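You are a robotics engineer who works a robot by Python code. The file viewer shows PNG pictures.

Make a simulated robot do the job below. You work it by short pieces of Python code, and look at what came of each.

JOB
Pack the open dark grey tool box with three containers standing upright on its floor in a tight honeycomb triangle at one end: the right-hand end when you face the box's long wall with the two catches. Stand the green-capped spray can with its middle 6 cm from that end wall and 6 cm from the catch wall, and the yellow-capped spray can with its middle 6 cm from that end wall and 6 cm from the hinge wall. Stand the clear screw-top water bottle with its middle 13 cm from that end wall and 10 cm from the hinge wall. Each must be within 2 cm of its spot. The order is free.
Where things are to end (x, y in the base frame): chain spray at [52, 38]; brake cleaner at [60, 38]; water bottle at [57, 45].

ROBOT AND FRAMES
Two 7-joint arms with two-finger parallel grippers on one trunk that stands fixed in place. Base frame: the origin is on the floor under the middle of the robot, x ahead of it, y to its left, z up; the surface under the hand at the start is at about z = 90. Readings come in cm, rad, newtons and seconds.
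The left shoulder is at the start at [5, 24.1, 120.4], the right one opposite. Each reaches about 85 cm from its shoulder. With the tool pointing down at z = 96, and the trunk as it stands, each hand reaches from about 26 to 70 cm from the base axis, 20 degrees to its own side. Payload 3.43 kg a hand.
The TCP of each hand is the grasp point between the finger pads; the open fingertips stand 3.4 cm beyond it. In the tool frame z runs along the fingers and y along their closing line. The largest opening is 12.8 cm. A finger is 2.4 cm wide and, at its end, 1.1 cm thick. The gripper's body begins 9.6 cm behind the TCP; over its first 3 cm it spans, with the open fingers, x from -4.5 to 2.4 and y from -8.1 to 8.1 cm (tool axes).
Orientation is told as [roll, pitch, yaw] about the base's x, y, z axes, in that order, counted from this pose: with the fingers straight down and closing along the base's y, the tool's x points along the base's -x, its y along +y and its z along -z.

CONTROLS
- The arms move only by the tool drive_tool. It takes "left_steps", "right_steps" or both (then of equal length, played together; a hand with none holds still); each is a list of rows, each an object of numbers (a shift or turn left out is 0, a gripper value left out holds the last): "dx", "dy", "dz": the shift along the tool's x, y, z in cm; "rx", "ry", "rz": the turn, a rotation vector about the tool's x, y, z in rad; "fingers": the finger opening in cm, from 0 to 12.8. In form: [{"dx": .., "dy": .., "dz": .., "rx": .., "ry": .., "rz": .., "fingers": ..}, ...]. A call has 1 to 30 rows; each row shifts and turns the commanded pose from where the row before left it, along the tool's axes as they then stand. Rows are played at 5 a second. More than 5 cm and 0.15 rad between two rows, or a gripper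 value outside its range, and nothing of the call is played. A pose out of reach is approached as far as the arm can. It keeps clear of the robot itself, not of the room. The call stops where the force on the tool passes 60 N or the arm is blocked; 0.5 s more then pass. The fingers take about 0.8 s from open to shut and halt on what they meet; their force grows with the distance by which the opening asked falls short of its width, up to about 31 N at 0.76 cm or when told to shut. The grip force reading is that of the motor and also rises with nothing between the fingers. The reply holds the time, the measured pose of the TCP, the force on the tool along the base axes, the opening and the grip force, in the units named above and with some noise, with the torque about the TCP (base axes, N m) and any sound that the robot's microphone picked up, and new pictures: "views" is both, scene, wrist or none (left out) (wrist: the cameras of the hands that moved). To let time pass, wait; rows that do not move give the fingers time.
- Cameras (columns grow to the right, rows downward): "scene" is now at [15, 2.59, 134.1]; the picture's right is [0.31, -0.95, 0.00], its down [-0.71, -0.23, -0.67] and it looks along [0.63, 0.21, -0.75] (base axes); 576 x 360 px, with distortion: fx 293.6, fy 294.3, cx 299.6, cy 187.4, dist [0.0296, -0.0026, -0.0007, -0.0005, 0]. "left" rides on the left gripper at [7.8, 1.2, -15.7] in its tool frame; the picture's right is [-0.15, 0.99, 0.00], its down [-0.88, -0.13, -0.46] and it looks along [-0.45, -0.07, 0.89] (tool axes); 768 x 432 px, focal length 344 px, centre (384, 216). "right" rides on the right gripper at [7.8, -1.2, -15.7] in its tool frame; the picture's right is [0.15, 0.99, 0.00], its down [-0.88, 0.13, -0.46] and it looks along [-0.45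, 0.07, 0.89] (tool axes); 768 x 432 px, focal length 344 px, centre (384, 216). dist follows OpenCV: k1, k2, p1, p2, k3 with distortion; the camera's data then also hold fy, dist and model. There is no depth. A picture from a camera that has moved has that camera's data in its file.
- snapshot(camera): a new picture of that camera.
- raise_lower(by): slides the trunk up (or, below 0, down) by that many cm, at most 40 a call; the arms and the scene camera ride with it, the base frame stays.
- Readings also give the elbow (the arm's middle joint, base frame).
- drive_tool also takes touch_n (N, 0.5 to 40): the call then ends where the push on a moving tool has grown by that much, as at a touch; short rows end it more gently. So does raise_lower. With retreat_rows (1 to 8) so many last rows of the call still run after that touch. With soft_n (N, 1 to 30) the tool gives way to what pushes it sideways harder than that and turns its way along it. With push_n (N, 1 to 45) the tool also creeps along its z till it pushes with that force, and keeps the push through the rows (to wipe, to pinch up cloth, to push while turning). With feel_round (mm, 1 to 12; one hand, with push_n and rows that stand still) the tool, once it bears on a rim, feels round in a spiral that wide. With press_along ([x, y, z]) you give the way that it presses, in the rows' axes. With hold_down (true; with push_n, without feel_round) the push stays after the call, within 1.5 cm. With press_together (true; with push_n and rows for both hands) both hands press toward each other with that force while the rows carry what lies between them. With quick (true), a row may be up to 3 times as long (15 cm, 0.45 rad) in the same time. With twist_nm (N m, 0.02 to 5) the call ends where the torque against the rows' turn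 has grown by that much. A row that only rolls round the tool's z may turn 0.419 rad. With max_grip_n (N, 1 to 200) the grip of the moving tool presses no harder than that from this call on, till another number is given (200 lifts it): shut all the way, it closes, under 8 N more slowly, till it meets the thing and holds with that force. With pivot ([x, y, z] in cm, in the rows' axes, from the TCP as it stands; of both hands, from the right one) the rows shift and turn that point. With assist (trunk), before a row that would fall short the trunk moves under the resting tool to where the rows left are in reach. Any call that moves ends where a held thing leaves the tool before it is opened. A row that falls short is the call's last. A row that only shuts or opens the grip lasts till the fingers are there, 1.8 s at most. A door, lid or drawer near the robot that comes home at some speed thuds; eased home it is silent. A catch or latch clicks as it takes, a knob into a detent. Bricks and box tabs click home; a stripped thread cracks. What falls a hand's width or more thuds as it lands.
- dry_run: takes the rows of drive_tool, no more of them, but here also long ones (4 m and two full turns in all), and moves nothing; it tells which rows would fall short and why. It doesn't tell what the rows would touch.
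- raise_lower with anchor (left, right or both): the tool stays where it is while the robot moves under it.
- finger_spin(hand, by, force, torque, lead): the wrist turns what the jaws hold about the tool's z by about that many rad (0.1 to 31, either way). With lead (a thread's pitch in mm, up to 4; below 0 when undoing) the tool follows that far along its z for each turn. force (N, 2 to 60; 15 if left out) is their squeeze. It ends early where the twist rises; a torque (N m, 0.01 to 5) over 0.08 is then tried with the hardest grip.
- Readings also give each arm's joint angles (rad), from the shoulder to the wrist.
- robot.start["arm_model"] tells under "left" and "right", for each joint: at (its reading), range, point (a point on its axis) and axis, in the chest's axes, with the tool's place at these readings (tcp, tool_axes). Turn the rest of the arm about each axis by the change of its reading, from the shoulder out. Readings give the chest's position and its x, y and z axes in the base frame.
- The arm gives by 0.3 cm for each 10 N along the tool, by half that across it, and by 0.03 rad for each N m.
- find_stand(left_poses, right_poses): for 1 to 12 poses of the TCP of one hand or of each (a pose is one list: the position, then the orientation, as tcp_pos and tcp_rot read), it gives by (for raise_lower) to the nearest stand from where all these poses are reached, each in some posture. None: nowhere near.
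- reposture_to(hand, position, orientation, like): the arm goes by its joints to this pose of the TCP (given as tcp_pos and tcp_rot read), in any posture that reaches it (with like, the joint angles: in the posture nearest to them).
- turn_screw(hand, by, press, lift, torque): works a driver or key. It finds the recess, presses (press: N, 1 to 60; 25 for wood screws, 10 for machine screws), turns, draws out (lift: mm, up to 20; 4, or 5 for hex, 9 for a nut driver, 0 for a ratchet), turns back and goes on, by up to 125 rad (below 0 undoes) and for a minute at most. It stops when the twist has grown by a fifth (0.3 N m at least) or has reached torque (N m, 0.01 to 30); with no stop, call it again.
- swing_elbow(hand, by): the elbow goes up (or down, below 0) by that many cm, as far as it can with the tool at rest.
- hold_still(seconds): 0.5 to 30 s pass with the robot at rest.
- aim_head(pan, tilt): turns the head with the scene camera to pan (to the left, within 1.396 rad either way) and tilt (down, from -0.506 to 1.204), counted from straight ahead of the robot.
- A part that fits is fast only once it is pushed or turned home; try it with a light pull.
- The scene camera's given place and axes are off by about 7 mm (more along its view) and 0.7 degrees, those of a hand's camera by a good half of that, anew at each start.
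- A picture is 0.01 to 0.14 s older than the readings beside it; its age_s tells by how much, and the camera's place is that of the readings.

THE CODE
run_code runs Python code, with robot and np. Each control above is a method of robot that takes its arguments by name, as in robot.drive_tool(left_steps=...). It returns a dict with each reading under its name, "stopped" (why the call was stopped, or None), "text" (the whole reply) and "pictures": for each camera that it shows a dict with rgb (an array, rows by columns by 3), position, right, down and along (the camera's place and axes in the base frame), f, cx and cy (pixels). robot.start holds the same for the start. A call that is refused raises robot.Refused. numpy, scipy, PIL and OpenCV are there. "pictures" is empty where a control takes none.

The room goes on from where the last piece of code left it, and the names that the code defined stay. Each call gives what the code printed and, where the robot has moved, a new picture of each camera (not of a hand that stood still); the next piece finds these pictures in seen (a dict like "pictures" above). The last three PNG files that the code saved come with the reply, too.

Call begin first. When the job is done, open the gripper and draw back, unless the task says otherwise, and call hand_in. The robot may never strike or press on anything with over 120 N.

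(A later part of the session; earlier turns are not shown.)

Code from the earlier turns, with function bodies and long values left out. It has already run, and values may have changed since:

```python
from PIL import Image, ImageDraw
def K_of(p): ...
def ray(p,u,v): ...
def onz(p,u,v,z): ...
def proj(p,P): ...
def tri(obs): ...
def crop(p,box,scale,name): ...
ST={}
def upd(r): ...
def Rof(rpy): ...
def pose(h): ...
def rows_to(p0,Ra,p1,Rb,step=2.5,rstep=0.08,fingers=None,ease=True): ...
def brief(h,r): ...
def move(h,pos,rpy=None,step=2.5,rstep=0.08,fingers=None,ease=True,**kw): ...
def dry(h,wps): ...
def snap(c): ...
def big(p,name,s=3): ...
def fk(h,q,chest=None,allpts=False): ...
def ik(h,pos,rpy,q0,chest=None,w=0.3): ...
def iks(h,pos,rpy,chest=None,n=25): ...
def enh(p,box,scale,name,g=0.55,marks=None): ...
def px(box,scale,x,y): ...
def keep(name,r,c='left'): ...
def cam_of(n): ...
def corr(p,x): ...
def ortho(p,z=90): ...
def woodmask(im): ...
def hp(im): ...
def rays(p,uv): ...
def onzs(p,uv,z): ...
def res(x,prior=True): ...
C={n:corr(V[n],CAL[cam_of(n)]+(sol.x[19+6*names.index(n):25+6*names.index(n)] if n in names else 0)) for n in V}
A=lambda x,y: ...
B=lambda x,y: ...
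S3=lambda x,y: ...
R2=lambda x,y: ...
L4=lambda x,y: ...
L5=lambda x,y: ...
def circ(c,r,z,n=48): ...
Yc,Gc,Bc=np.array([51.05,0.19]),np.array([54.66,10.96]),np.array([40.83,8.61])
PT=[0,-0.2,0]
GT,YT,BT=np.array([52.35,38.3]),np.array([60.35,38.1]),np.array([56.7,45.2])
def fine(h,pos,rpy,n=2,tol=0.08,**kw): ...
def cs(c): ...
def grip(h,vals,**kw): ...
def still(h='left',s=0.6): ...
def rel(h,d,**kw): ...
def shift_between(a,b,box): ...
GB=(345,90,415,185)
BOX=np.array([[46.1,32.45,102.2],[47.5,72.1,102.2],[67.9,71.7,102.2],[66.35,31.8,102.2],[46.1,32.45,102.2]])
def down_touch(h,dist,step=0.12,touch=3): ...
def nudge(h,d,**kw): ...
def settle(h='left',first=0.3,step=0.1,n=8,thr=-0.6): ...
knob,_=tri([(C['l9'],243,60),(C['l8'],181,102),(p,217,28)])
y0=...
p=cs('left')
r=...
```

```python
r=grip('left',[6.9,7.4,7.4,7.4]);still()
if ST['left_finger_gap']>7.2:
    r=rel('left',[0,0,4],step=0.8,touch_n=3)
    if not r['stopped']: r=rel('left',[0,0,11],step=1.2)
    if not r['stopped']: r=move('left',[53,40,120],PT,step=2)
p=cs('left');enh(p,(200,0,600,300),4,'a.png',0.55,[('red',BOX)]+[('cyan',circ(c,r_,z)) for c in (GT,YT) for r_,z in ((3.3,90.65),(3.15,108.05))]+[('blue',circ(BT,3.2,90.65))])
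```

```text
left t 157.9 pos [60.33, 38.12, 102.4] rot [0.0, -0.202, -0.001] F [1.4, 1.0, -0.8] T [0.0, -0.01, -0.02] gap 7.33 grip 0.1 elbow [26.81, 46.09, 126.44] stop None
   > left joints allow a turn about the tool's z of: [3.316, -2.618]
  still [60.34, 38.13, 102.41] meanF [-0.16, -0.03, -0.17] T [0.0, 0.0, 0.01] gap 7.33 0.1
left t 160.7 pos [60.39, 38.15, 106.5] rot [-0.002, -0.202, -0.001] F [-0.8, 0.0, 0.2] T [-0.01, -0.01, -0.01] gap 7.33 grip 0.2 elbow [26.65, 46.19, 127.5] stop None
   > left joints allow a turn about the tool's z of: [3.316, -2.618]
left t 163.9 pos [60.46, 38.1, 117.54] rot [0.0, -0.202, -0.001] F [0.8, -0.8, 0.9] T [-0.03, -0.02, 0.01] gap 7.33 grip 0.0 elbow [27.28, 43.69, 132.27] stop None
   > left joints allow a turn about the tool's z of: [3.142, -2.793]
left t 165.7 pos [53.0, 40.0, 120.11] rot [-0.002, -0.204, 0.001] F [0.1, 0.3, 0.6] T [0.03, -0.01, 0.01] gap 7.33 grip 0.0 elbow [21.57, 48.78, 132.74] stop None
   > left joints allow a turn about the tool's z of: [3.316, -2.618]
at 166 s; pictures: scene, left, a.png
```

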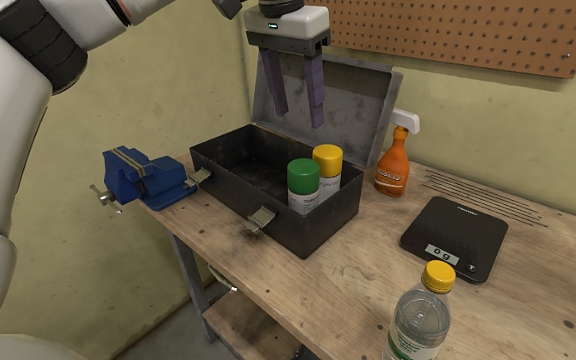

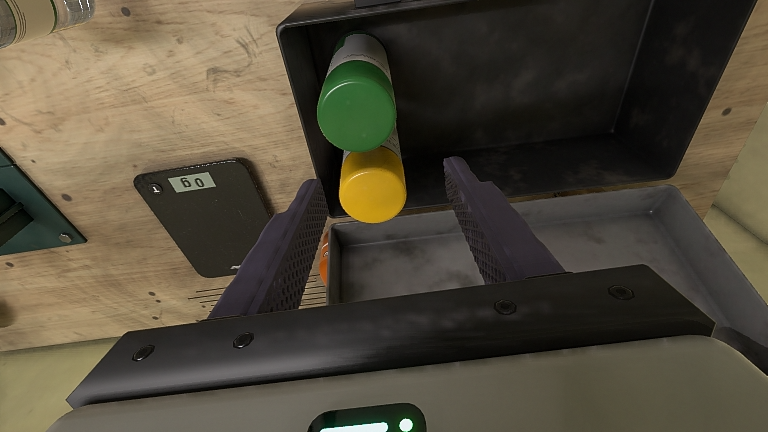

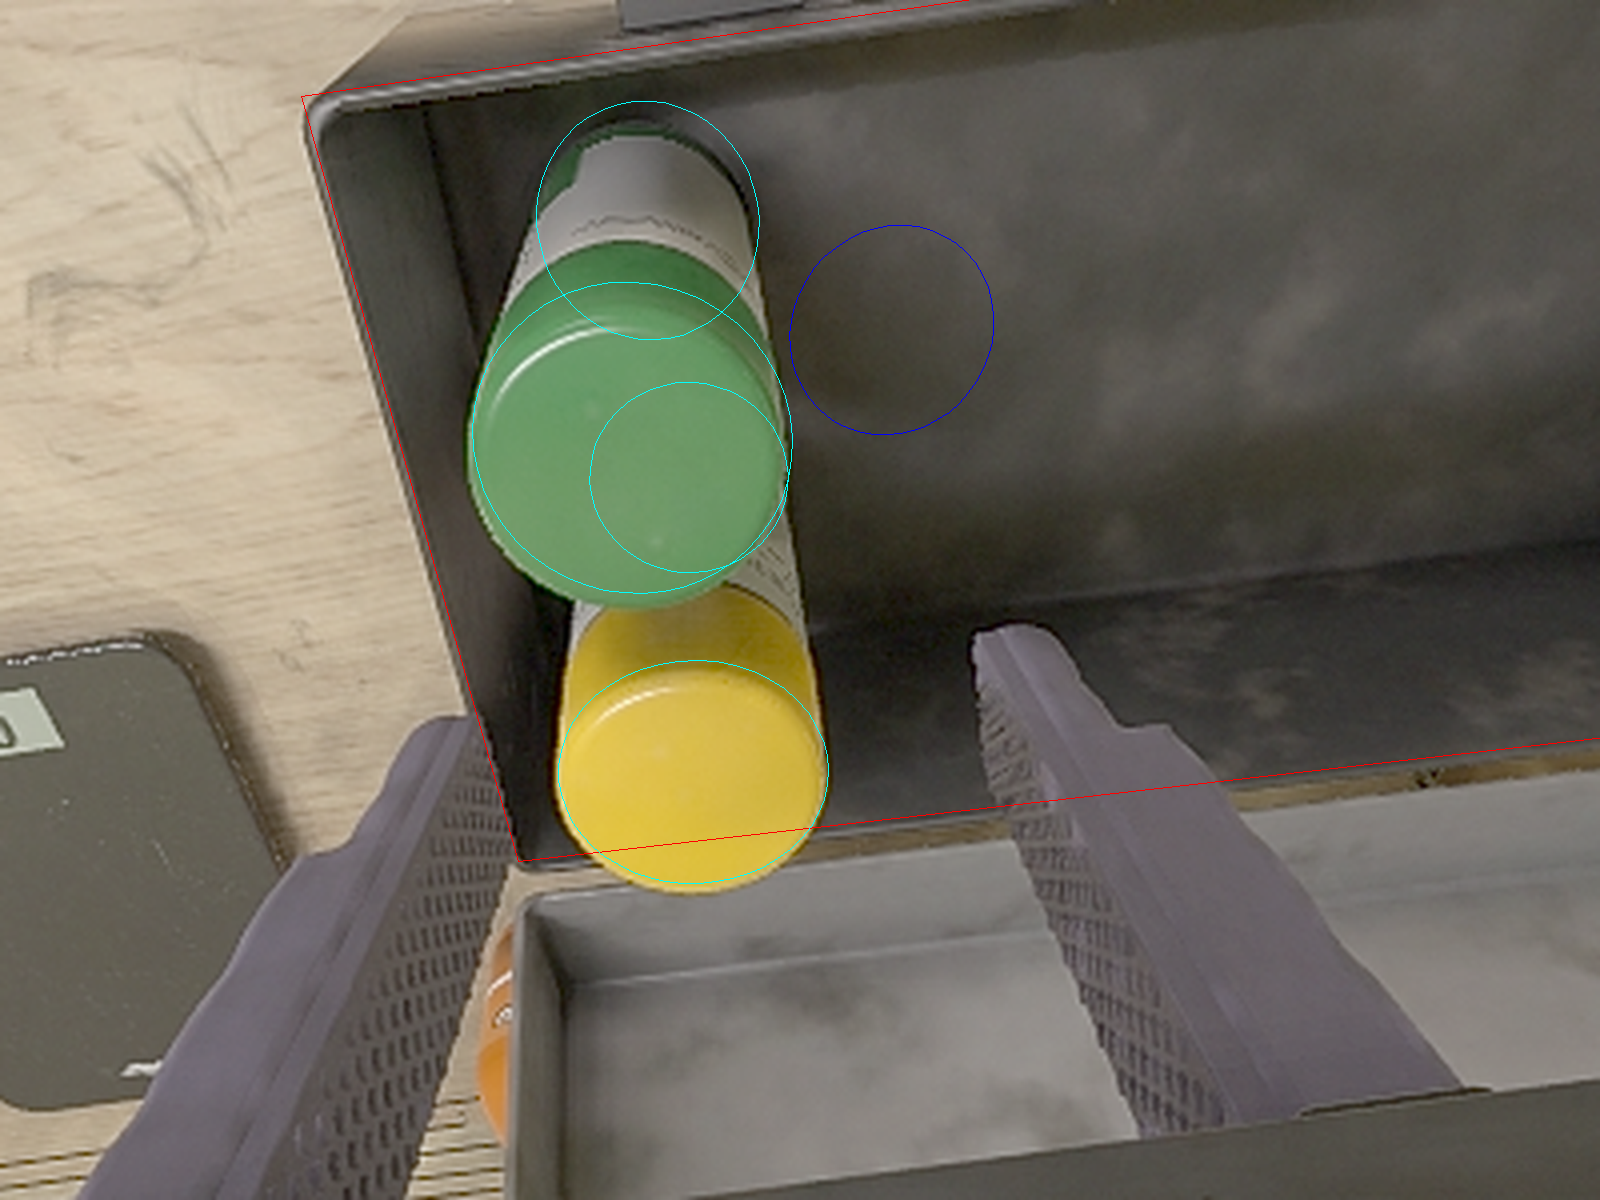

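```python
qn=np.array(ST['left_joint angles'])
for pitch in (-0.35,-0.5,-0.65):
    print('pitch',pitch);q=qn.copy()
    zt=Rof([0,pitch,0])[:,2]
    for P in ([40.83,8.6,110.75],[40.83,8.6,125.5],[42.5,28,125.5],[42.5,47,125.5],[56.7,47,125.5],[56.7,45.2,111.2]):
        T=np.array(P)-1.7*zt
        q,e,mg=ik('left',T,[0,pitch,0],q);pts=fk('left',q,None,True)[2]
        print('  ',T,q,round(e,2),round(mg,2),'elbow',pts[3],'wrist',pts[5])
for pitch in (-0.5,-0.65):
    zt=Rof([0,pitch,0])[:,2];PB=[0,pitch,0]
    dry('left',[(np.array(P)-1.7*zt,PB) for P in ([40.83,8.6,120],[40.83,8.6,110.75],[40.83,8.6,125.5],[42.5,28,125.5],[42.5,47,125.5],[56.7,47,125.5],[56.7,45.2,111.2],[56.7,45.2,122])])
```

```text
pitch -0.35
   [ 40.25   8.6  112.35] [ 2.12  0.54 -1.73  2.12  1.69 -1.43  1.56] 0.0 0.39 elbow [ 28.75  38.31 137.46] wrist [ 32.15   8.59 134.51]
   [ 40.25   8.6  127.1 ] [ 2.4   0.49 -1.65  1.81  2.01 -1.62  1.32] 0.0 0.39 elbow [ 24.25  37.1  143.94] wrist [ 32.15   8.59 149.26]
   [ 41.92  28.   127.1 ] [ 2.43  1.02 -1.73  1.89  1.91 -1.75  0.88] 0.0 0.26 elbow [ 16.96  49.5  136.75] wrist [ 33.82  27.99 149.26]
   [ 41.92  47.   127.1 ] [ 2.43  1.32 -1.72  1.62  1.71 -1.91  0.31] 0.0 0.1 elbow [ 11.51  53.76 130.29] wrist [ 33.83  46.99 149.26]
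   [ 56.12  47.   127.1 ] [ 2.23  0.92 -1.8   1.02  1.72 -1.69  0.09] 0.0 0.32 elbow [ 21.35  47.66 135.41] wrist [ 48.03  46.99 149.27]
   [ 56.12  45.2  112.8 ] [ 1.86  1.13 -1.61  1.4   1.56 -1.48  0.27] 0.0 0.53 elbow [ 19.55  51.32 127.54] wrist [ 48.02  45.19 134.97]
pitch -0.5
   [ 40.01   8.6  112.24] [ 2.14  0.53 -1.75  2.25  1.53 -1.42  1.71] 0.0 0.27 elbow [ 28.52  38.24 137.91] wrist [ 28.69   8.59 132.95]
   [ 40.01   8.6  126.99] [ 2.41  0.52 -1.61  1.95  1.89 -1.58  1.43] 0.0 0.42 elbow [ 23.71  37.99 143.87] wrist [ 28.69   8.59 147.7 ]
   [ 41.68  28.   126.99] [ 2.39  1.1  -1.63  2.04  1.8  -1.7   0.95] 0.0 0.3 elbow [ 15.9   50.93 134.74] wrist [ 30.37  27.99 147.7 ]
   [ 41.68  47.   126.99] [ 2.27  1.44 -1.49  1.76  1.65 -1.83  0.34] 0.0 0.17 elbow [  9.64  54.66 127.32] wrist [ 30.37  46.99 147.7 ]
   [ 55.88  47.   126.99] [ 2.18  1.07 -1.66  1.25  1.62 -1.6   0.18] 0.0 0.41 elbow [ 18.78  50.42 132.65] wrist [ 44.57  46.99 147.7 ]
   [ 55.88  45.2  112.69] [ 1.73  1.24 -1.45  1.57  1.46 -1.37  0.33] 0.0 0.64 elbow [ 16.66  52.93 125.36] wrist [ 44.57  45.19 133.4 ]
pitch -0.65
   [ 39.8   8.6 112.1] [ 2.16  0.51 -1.78  2.36  1.36 -1.44  1.87] 0.01 0.15 elbow [ 28.57  37.51 138.5 ] wrist [ 25.52   8.59 130.89]
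   [ 39.8    8.6  126.85] [ 2.42  0.54 -1.59  2.09  1.76 -1.56  1.54] 0.0 0.43 elbow [ 23.31  38.52 143.86] wrist [ 25.51   8.59 145.64]
   [ 41.47  28.   126.85] [ 2.33  1.18 -1.54  2.18  1.68 -1.66  1.  ] 0.0 0.33 elbow [ 14.82  52.13 132.68] wrist [ 27.19  27.99 145.64]
   [ 41.47  47.   126.85] [ 1.9   1.55 -1.1   1.89  1.61 -1.71  0.35] 0.0 0.29 elbow [  7.03  55.17 124.89] wrist [ 27.19  46.99 145.64]
   [ 55.67  47.   126.85] [ 2.08  1.2  -1.51  1.44  1.53 -1.49  0.25] 0.0 0.51 elbow [ 16.46  52.35 129.71] wrist [ 41.39  46.99 145.64]
   [ 55.67  45.2  112.55] [ 1.53  1.35 -1.27  1.72  1.36 -1.23  0.39] 0.0 0.78 elbow [ 13.75  54.02 123.48] wrist [ 41.39  45.19 131.34]
every row is in reach
every row is in reach
at 166 s; pictures: scene
```

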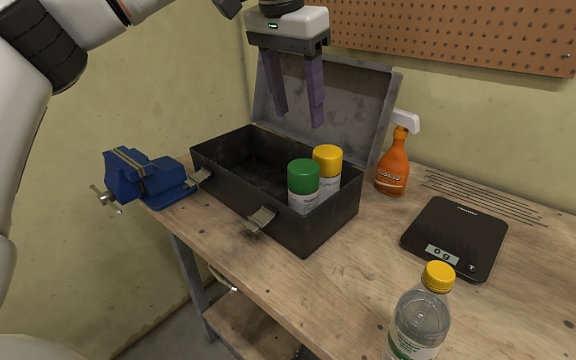

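```python
PB=[0,-0.42,0];zt=Rof(PB)[:,2]
r=upd(robot.aim_head(pan=0.25,tilt=0.8))
s=cs('scene')
prof=[(1.5,111.6),(1.5,109.8),(1.5,109.0),(2.0,107.5),(3.1,104.5)]
u,v=proj(s,[*Bc,108])[0].astype(int)
enh(s,(u-45,v-55,u+45,v+55),9,'b.png',0.8,[('red',circ(Bc,r_,z)) for r_,z in prof])
TB=np.array([*Bc,110.75])-2.2*zt;print(TB)
r=move('left',TB+[0,0,10],PB,step=2.8,fingers=6.5)
r=move('left',TB+[0,0,5],PB,step=1.5)
p=cs('left');enh(p,(240,20,540,260),5,'a.png',0.8,[('red',circ(Bc,r_,z)) for r_,z in prof+[(3.1,90.2)]])
```

```text
[ 39.93   8.61 112.76]
left t 171.2 pos [39.88, 8.62, 122.67] rot [0.003, -0.417, -0.001] F [1.0, -0.1, 0.1] T [-0.02, -0.01, 0.05] gap 6.57 grip 0.0 elbow [26.7, 38.25, 140.82] stop None
   > left joints allow a turn about the tool's z of: [4.538, -1.571]
left t 172.6 pos [39.79, 8.62, 117.66] rot [0.003, -0.417, -0.001] F [-0.6, -0.3, 0.4] T [0.01, 0.0, -0.02] gap 6.57 grip 0.1 elbow [27.56, 38.64, 139.07] stop None
   > left joints allow a turn about the tool's z of: [4.538, -1.396]
at 173 s; pictures: scene, left, b.png, a.png
```

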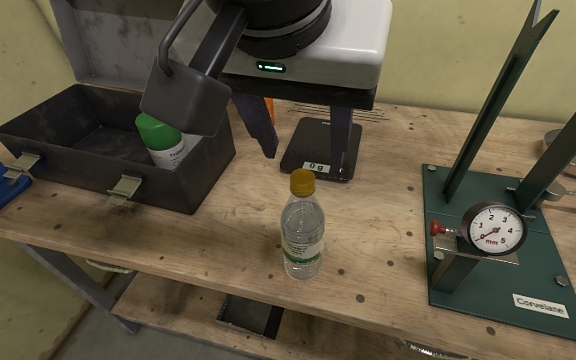

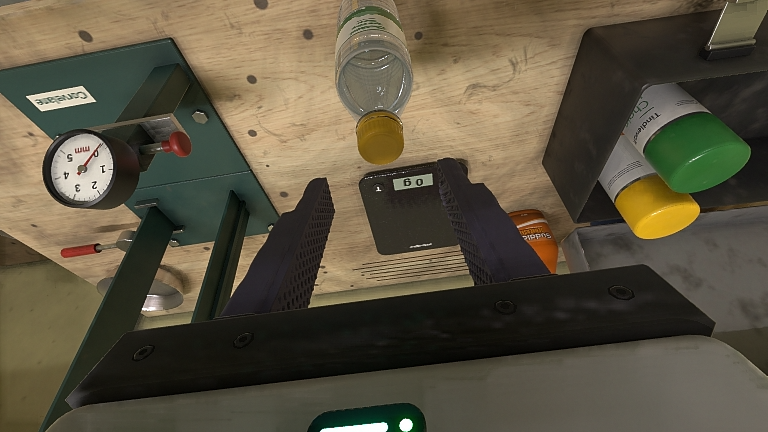

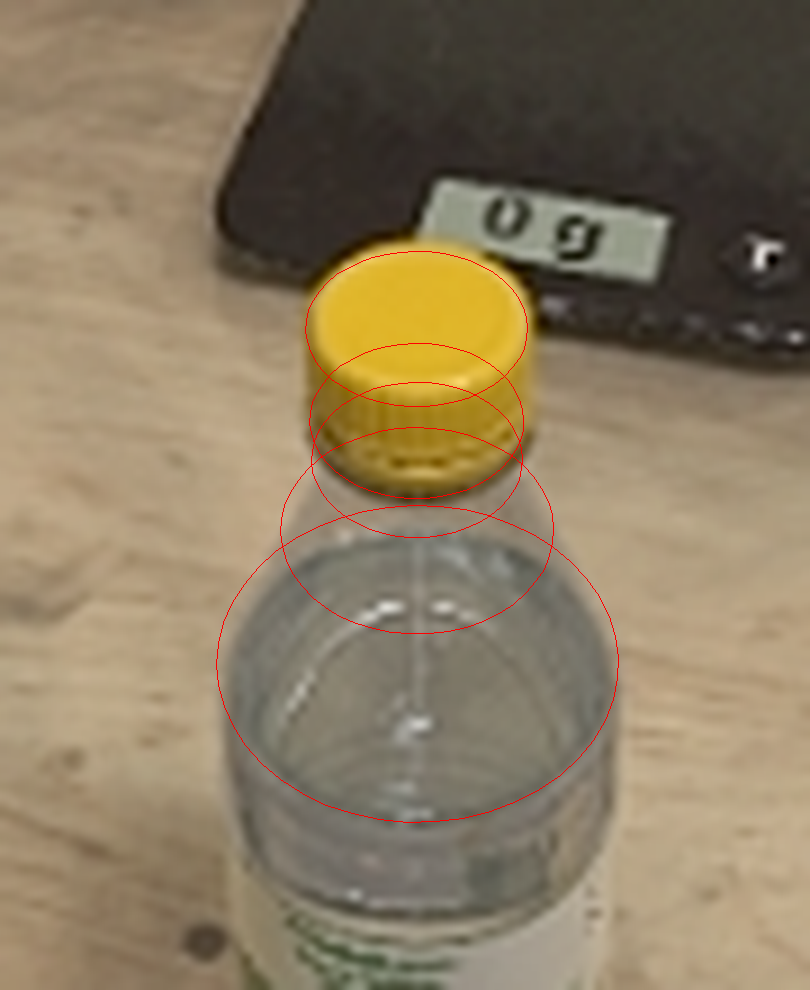

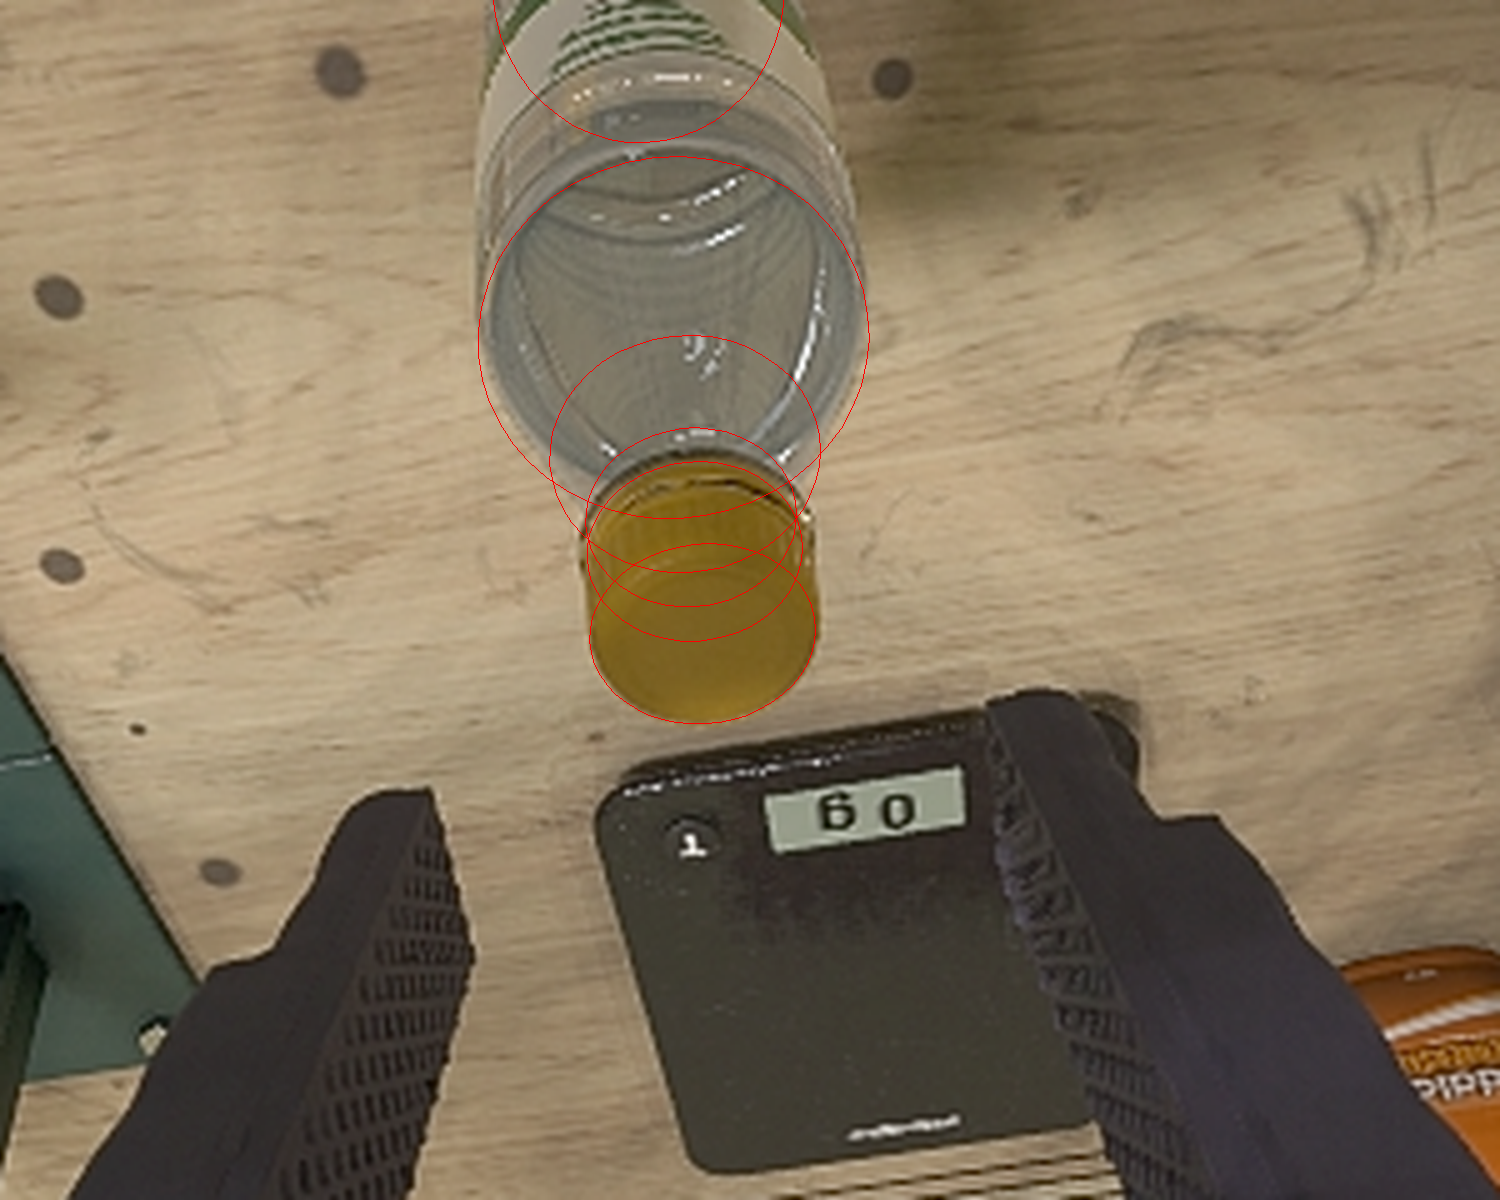

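```python
r=move('left',TB+[0,0,-0.1],PB,step=0.8,touch_n=3)
print(pose('left')[0]-TB)
if not r['stopped']:
    r=grip('left',[5.0,4.0,3.4,2.8,0,0,0])
    Pb=pose('left')[0];b0=snap('left');still()
    r=rel('left',[0,0,1.0],step=0.4);still(s=2)
    b1=snap('left');BB=(345,60,420,210)
    print(shift_between(b0,b1,BB))
    Image.fromarray(np.hstack([b0['rgb'][0:280,260:520],b1['rgb'][0:280,260:520]])).resize((1560,840),Image.LANCZOS).save('b.png')
```

```text
left t 175.3 pos [40.08, 8.53, 112.84] rot [-0.001, -0.424, 0.001] F [-0.1, 0.5, 0.0] T [0.01, -0.01, 0.02] gap 6.57 grip 0.2 elbow [28.72, 38.67, 137.51] stop None
   > left joints allow a turn about the tool's z of: [4.538, -1.396]
[ 0.15 -0.08  0.08]
left t 177.1 pos [40.11, 8.5, 112.83] rot [-0.001, -0.424, 0.002] F [-0.1, -0.8, 0.7] T [-0.03, 0.03, -0.03] gap 3.05 grip 30.5 elbow [28.84, 38.42, 137.16] stop None
   > left joints allow a turn about the tool's z of: [4.538, -1.396]
  still [40.11, 8.5, 112.83] meanF [-0.16, 0.51, -0.44] T [-0.01, -0.04, 0.03] gap 3.05 30.9
left t 178.8 pos [40.19, 8.52, 113.8] rot [0.0, -0.42, 0.003] F [-0.6, -0.1, -4.3] T [-0.03, 0.0, 0.02] gap 3.05 grip 30.4 elbow [28.57, 38.26, 137.82] stop None
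   > left joints allow a turn about the tool's z of: [4.538, -1.396]
  still [40.2, 8.52, 113.78] meanF [0.12, -0.03, -4.15] T [0.02, 0.03, -0.02] gap 3.05 31.2
(0, 0, 0.96)
at 181 s; pictures: scene, left, b.png
```

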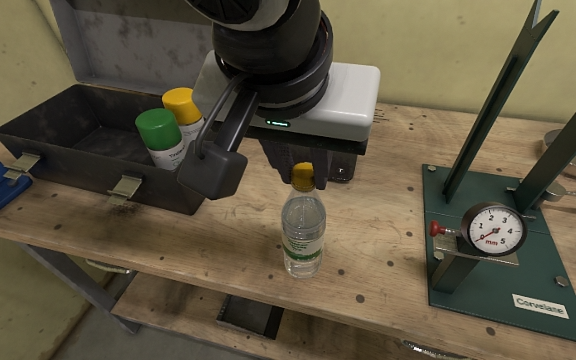

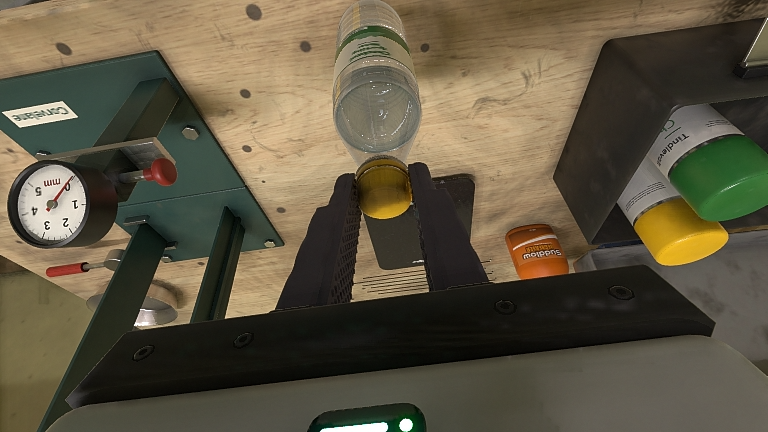

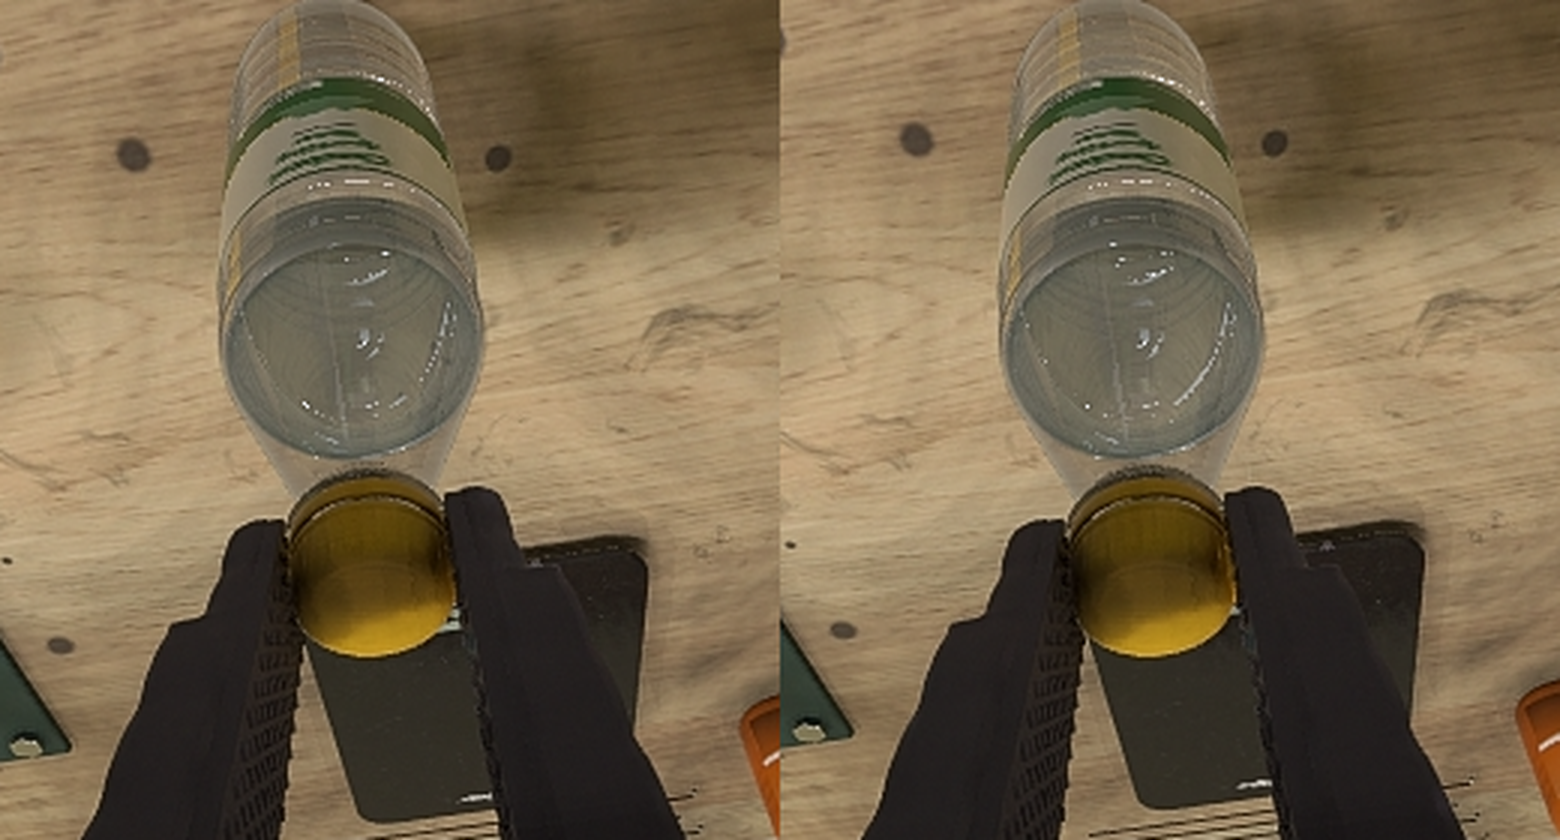

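```python
off=np.array([0.72,0.05]);ZC=127.8
BBX=(350,150,415,215)
def okhold():
    F=still();s=shift_between(b0,snap('left'),(350,25,410,70));print('   shift',s);return F[2]<-3.3
dry('left',[([41.5,18,116],PB),([41.5,20,ZC],PB),([42,47.5,ZC],PB),([BT[0]-off[0],47.5,ZC],PB),([*(BT-off),ZC],PB),([*(BT-off),113.2],PB)])
r=move('left',[41.3,18,116],PB,step=1.4)
if okhold():
    r=move('left',[41.5,20,ZC],PB,step=1.4)
    if okhold():
        r=move('left',[42,47.5,ZC],PB,step=1.8);okhold()
r=upd(robot.aim_head(pan=0.75,tilt=0.6))
```

```text
every row is in reach
left t 183.3 pos [41.26, 18.03, 115.95] rot [0.0, -0.42, 0.003] F [-0.5, 0.6, -4.5] T [0.03, 0.03, 0.01] gap 3.05 grip 30.1 elbow [22.51, 46.88, 134.93] stop None
   > left joints allow a turn about the tool's z of: [4.363, -1.571]
  still [41.28, 18.01, 115.95] meanF [0.0, -0.16, -3.88] T [-0.02, 0.03, -0.02] gap 3.05 30.9
   shift (0, 0, 0.93)
left t 186.8 pos [41.49, 19.98, 127.79] rot [0.002, -0.42, 0.001] F [0.7, -0.1, -4.1] T [-0.02, 0.01, 0.01] gap 3.05 grip 30.4 elbow [21.12, 46.0, 138.46] stop None
   > left joints allow a turn about the tool's z of: [4.189, -1.92]
  still [41.49, 19.97, 127.77] meanF [0.06, 0.16, -4.29] T [0.0, 0.04, -0.01] gap 3.05 30.6
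   shift (0, 0, 0.9)
left t 192.5 pos [42.06, 47.68, 127.75] rot [0.0, -0.42, 0.003] F [-0.4, -1.1, -4.3] T [-0.02, 0.02, -0.02] gap 3.05 grip 30.4 elbow [11.04, 54.09, 129.15] stop None
   > left joints allow a turn about the tool's z of: [3.142, -2.618]
  still [42.06, 47.66, 127.76] meanF [0.33, 0.2, -4.15] T [-0.01, 0.04, -0.04] gap 3.05 30.4
   shift (0, 0, 0.55)
at 194 s; pictures: scene, left
```

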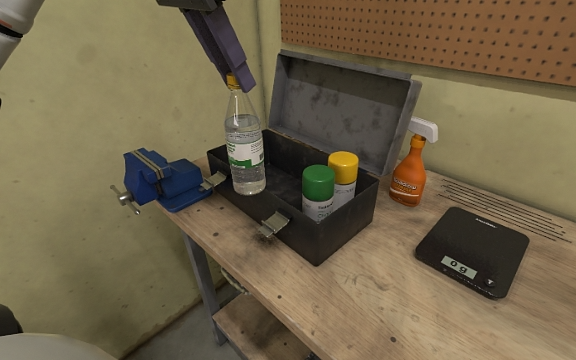

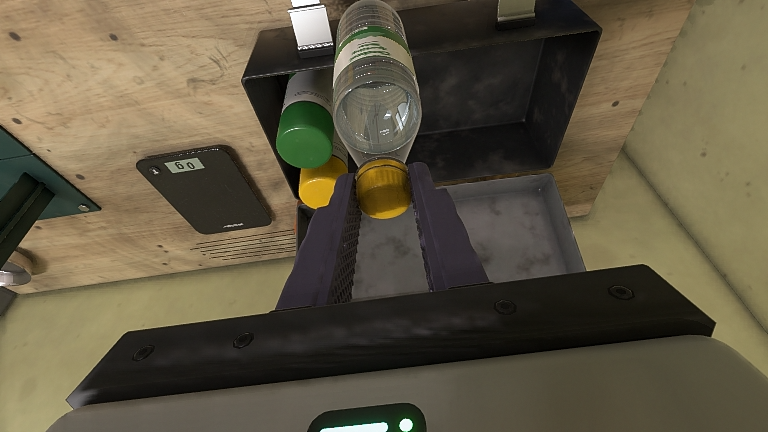

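```python
TX,TY=BT-off
r=move('left',[TX,47.5,ZC],PB,step=1.4)
if okhold():
    r=move('left',[TX,46.2,120],PB,step=1.0,touch_n=4)
    if not r['stopped']: r=move('left',[TX,TY,114.4],PB,step=0.8,touch_n=4)
    okhold()
p=cs('left');enh(p,(150,0,600,300),3,'a.png',0.55,[('red',BOX)]+[('cyan',circ(c,3.15,108.05)) for c in (GT,YT)]+[('blue',circ(BT,3.15,z)) for z in (91.8,105.5)])
```

```text
left t 197.8 pos [55.98, 47.32, 127.74] rot [-0.007, -0.43, -0.006] F [0.8, -0.6, -4.8] T [-0.01, 0.03, 0.01] gap 3.05 grip 30.8 elbow [20.37, 48.65, 133.77] stop None
   > left joints allow a turn about the tool's z of: [2.967, -2.793]
  still [55.93, 47.38, 127.85] meanF [-0.18, 0.12, -4.28] T [0.02, 0.06, -0.01] gap 3.05 30.7
   shift (0, 0, 0.58)
left t 203.0 pos [56.0, 46.1, 119.91] rot [-0.005, -0.419, -0.006] F [-0.7, 0.8, -4.2] T [-0.04, 0.06, 0.0] gap 3.05 grip 30.5 elbow [18.76, 51.04, 130.51] stop None
   > left joints allow a turn about the tool's z of: [3.142, -2.793]
left t 206.1 pos [55.94, 45.05, 114.46] rot [0.003, -0.416, 0.0] F [1.0, -0.6, -4.0] T [0.0, 0.03, -0.02] gap 3.05 grip 30.2 elbow [17.99, 51.64, 128.39] stop None
   > left joints allow a turn about the tool's z of: [3.316, -2.618]
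  still [55.94, 45.07, 114.46] meanF [-0.14, -0.12, -3.94] T [-0.01, 0.05, -0.04] gap 3.05 31.0
   shift (0, 0, 0.71)
at 207 s; pictures: scene, left, a.png
```

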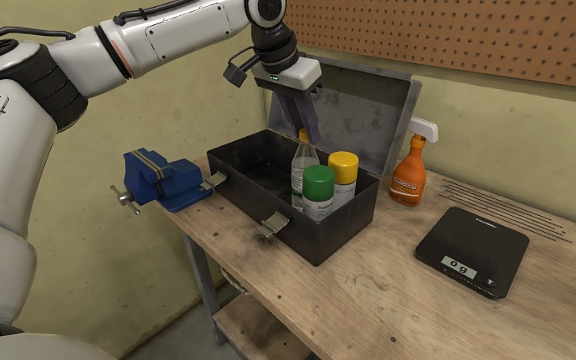

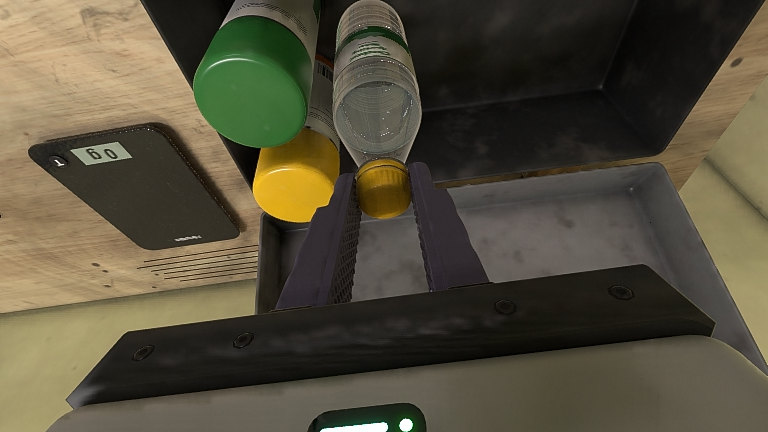

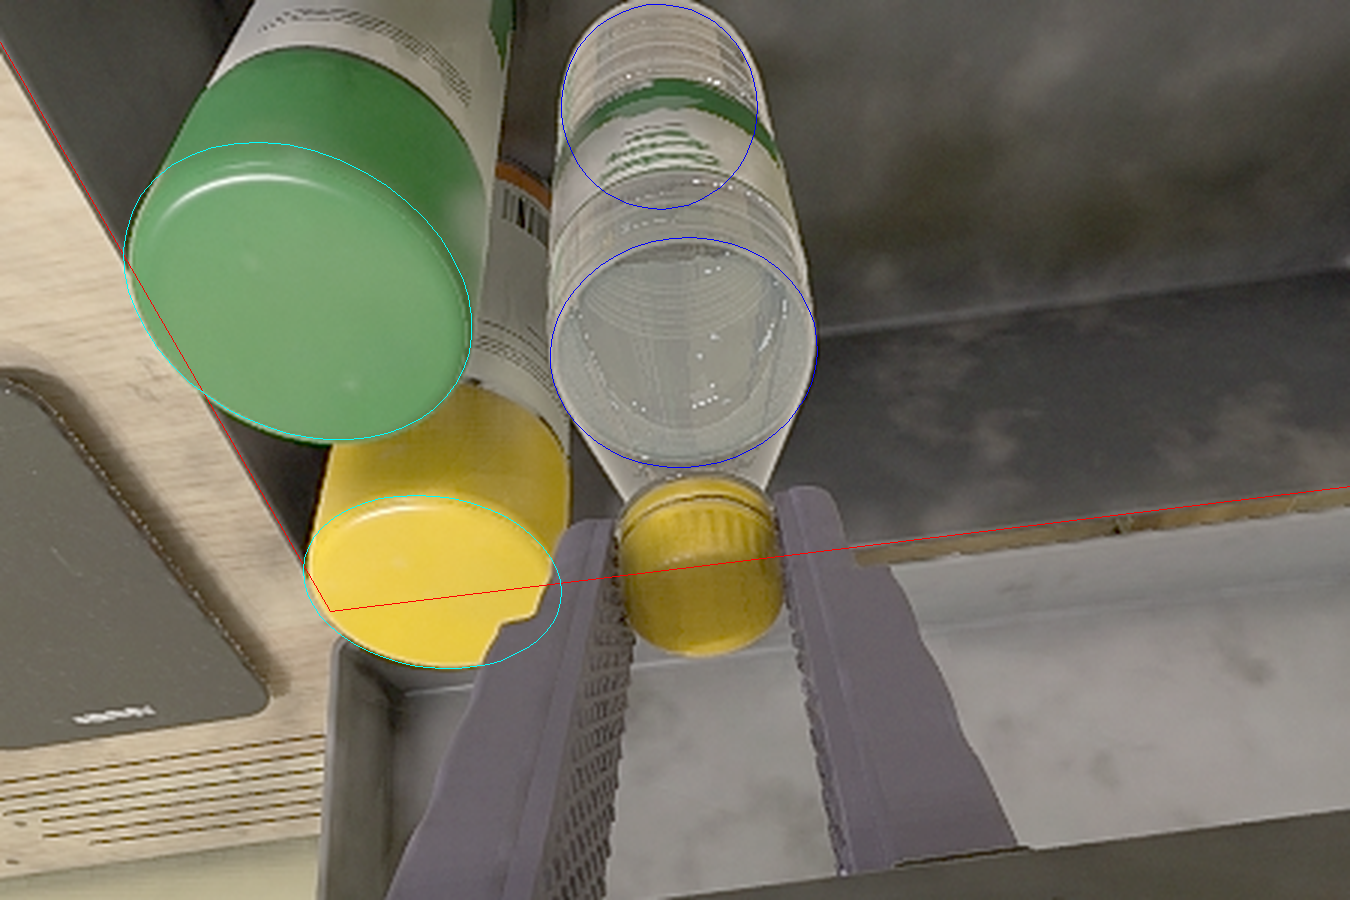

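```python
nudge('left',[0,0.1,-0.5]);still()
F=settle(first=0.4,step=0.1,n=9)
print(ST['left_tcp_pos'],ST['left_tcp_rot'])
```

```text
still [55.88, 45.22, 114.13] meanF [0.0, 0.17, -3.99] T [-0.01, 0.02, -0.02] gap 3.05 30.4
  still [55.94, 45.36, 113.65] meanF [0.04, 0.04, -4.53] T [0.01, 0.02, -0.02] gap 3.05 30.4
  still [55.92, 45.35, 113.46] meanF [-0.19, -0.04, -4.16] T [0.01, 0.0, -0.01] gap 3.05 30.5
  still [56.03, 45.32, 113.5] meanF [-0.04, 0.28, -4.42] T [-0.01, 0.02, 0.01] gap 3.05 30.6
  still [55.96, 45.28, 113.36] meanF [-0.08, 0.04, -4.11] T [0.02, 0.07, -0.03] gap 3.05 30.8
  still [56.06, 45.25, 113.23] meanF [0.24, 0.05, -4.07] T [-0.01, 0.02, 0.01] gap 3.05 30.3
  still [55.96, 45.22, 113.15] meanF [-0.42, 0.26, -0.37] T [0.02, 0.0, -0.01] gap 3.05 30.5
[55.96, 45.22, 113.15] [0.001, -0.418, 0.0]
at 215 s; pictures: scene, left
```

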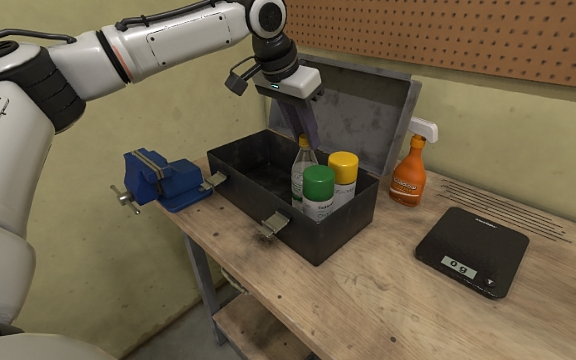

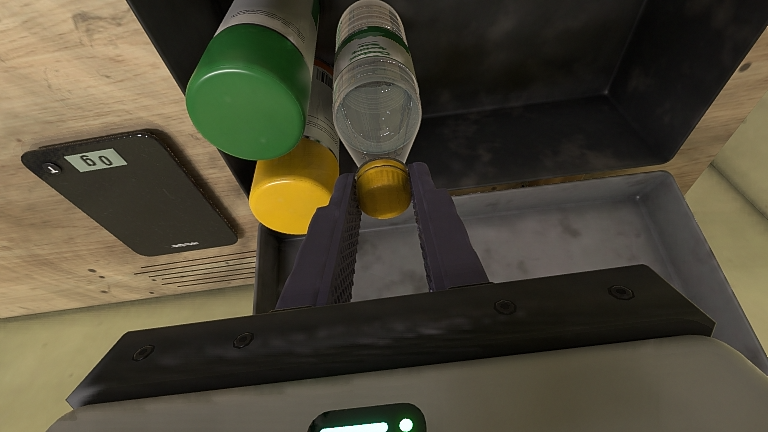

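```python
r=grip('left',[3.5,4.2,5.0,5.0,5.0]);still()
assert ST['left_finger_gap']>4.7
r=rel('left',[0,0,4],step=0.8,touch_n=3)
assert not r['stopped']
r=rel('left',[0,0,5],step=1.5)
r=move('left',[53,43,123],[0,-0.25,0],step=1.5,fingers=12.8);still()
f1=cs('left')
mk=[('red',BOX)]+[('cyan',circ(c,3.15,108.05)) for c in (GT,YT)]+[('blue',circ(BT,r_,z)) for r_,z in ((3.1,90.6),(1.55,112.0))]
enh(f1,(200,0,600,300),4,'a.png',0.55,mk)
r=move('left',[44,36,124],[0,-0.35,0],step=2);still()
f2=cs('left');enh(f2,(250,0,650,300),4,'b.png',0.55,mk)
```

```text
left t 216.9 pos [56.07, 45.22, 112.97] rot [0.003, -0.418, 0.0] F [0.2, 0.9, -0.1] T [0.01, 0.01, -0.03] gap 4.96 grip 0.1 elbow [18.04, 51.79, 128.47] stop None
   > left joints allow a turn about the tool's z of: [3.316, -2.618]
  still [56.07, 45.22, 112.98] meanF [0.55, 0.22, 0.06] T [-0.03, -0.03, -0.02] gap 4.96 0.2
left t 219.8 pos [56.01, 45.33, 117.12] rot [0.003, -0.418, 0.0] F [0.1, -0.6, -0.3] T [0.01, 0.01, 0.0] gap 4.96 grip 0.0 elbow [18.57, 51.56, 129.6] stop None
   > left joints allow a turn about the tool's z of: [3.142, -2.618]
left t 221.2 pos [55.99, 45.13, 122.13] rot [0.003, -0.418, 0.0] F [-0.5, 0.6, 0.1] T [0.01, -0.02, 0.0] gap 4.96 grip 0.0 elbow [19.34, 50.49, 131.79] stop None
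   > left joints allow a turn about the tool's z of: [3.142, -2.618]
left t 222.4 pos [53.13, 43.04, 123.04] rot [0.0, -0.253, 0.005] F [0.2, -0.4, -0.6] T [-0.02, 0.01, -0.02] gap 12.8 grip 0.1 elbow [20.74, 48.96, 133.17] stop None
   > left joints allow a turn about the tool's z of: [3.142, -2.618]
  still [53.02, 43.19, 123.04] meanF [0.03, -0.09, -0.08] T [0.03, -0.02, -0.02] gap 12.8 0.0
left t 225.2 pos [43.84, 35.91, 123.95] rot [0.0, -0.345, 0.003] F [-0.2, 1.2, -0.3] T [-0.01, -0.04, -0.02] gap 12.8 grip 0.0 elbow [15.51, 52.44, 131.45] stop None
   > left joints allow a turn about the tool's z of: [3.665, -2.269]
  still [43.84, 35.93, 123.97] meanF [0.0, 0.46, -0.24] T [-0.02, 0.01, 0.03] gap 12.8 0.0
at 226 s; pictures: scene, left, a.png, b.png
```

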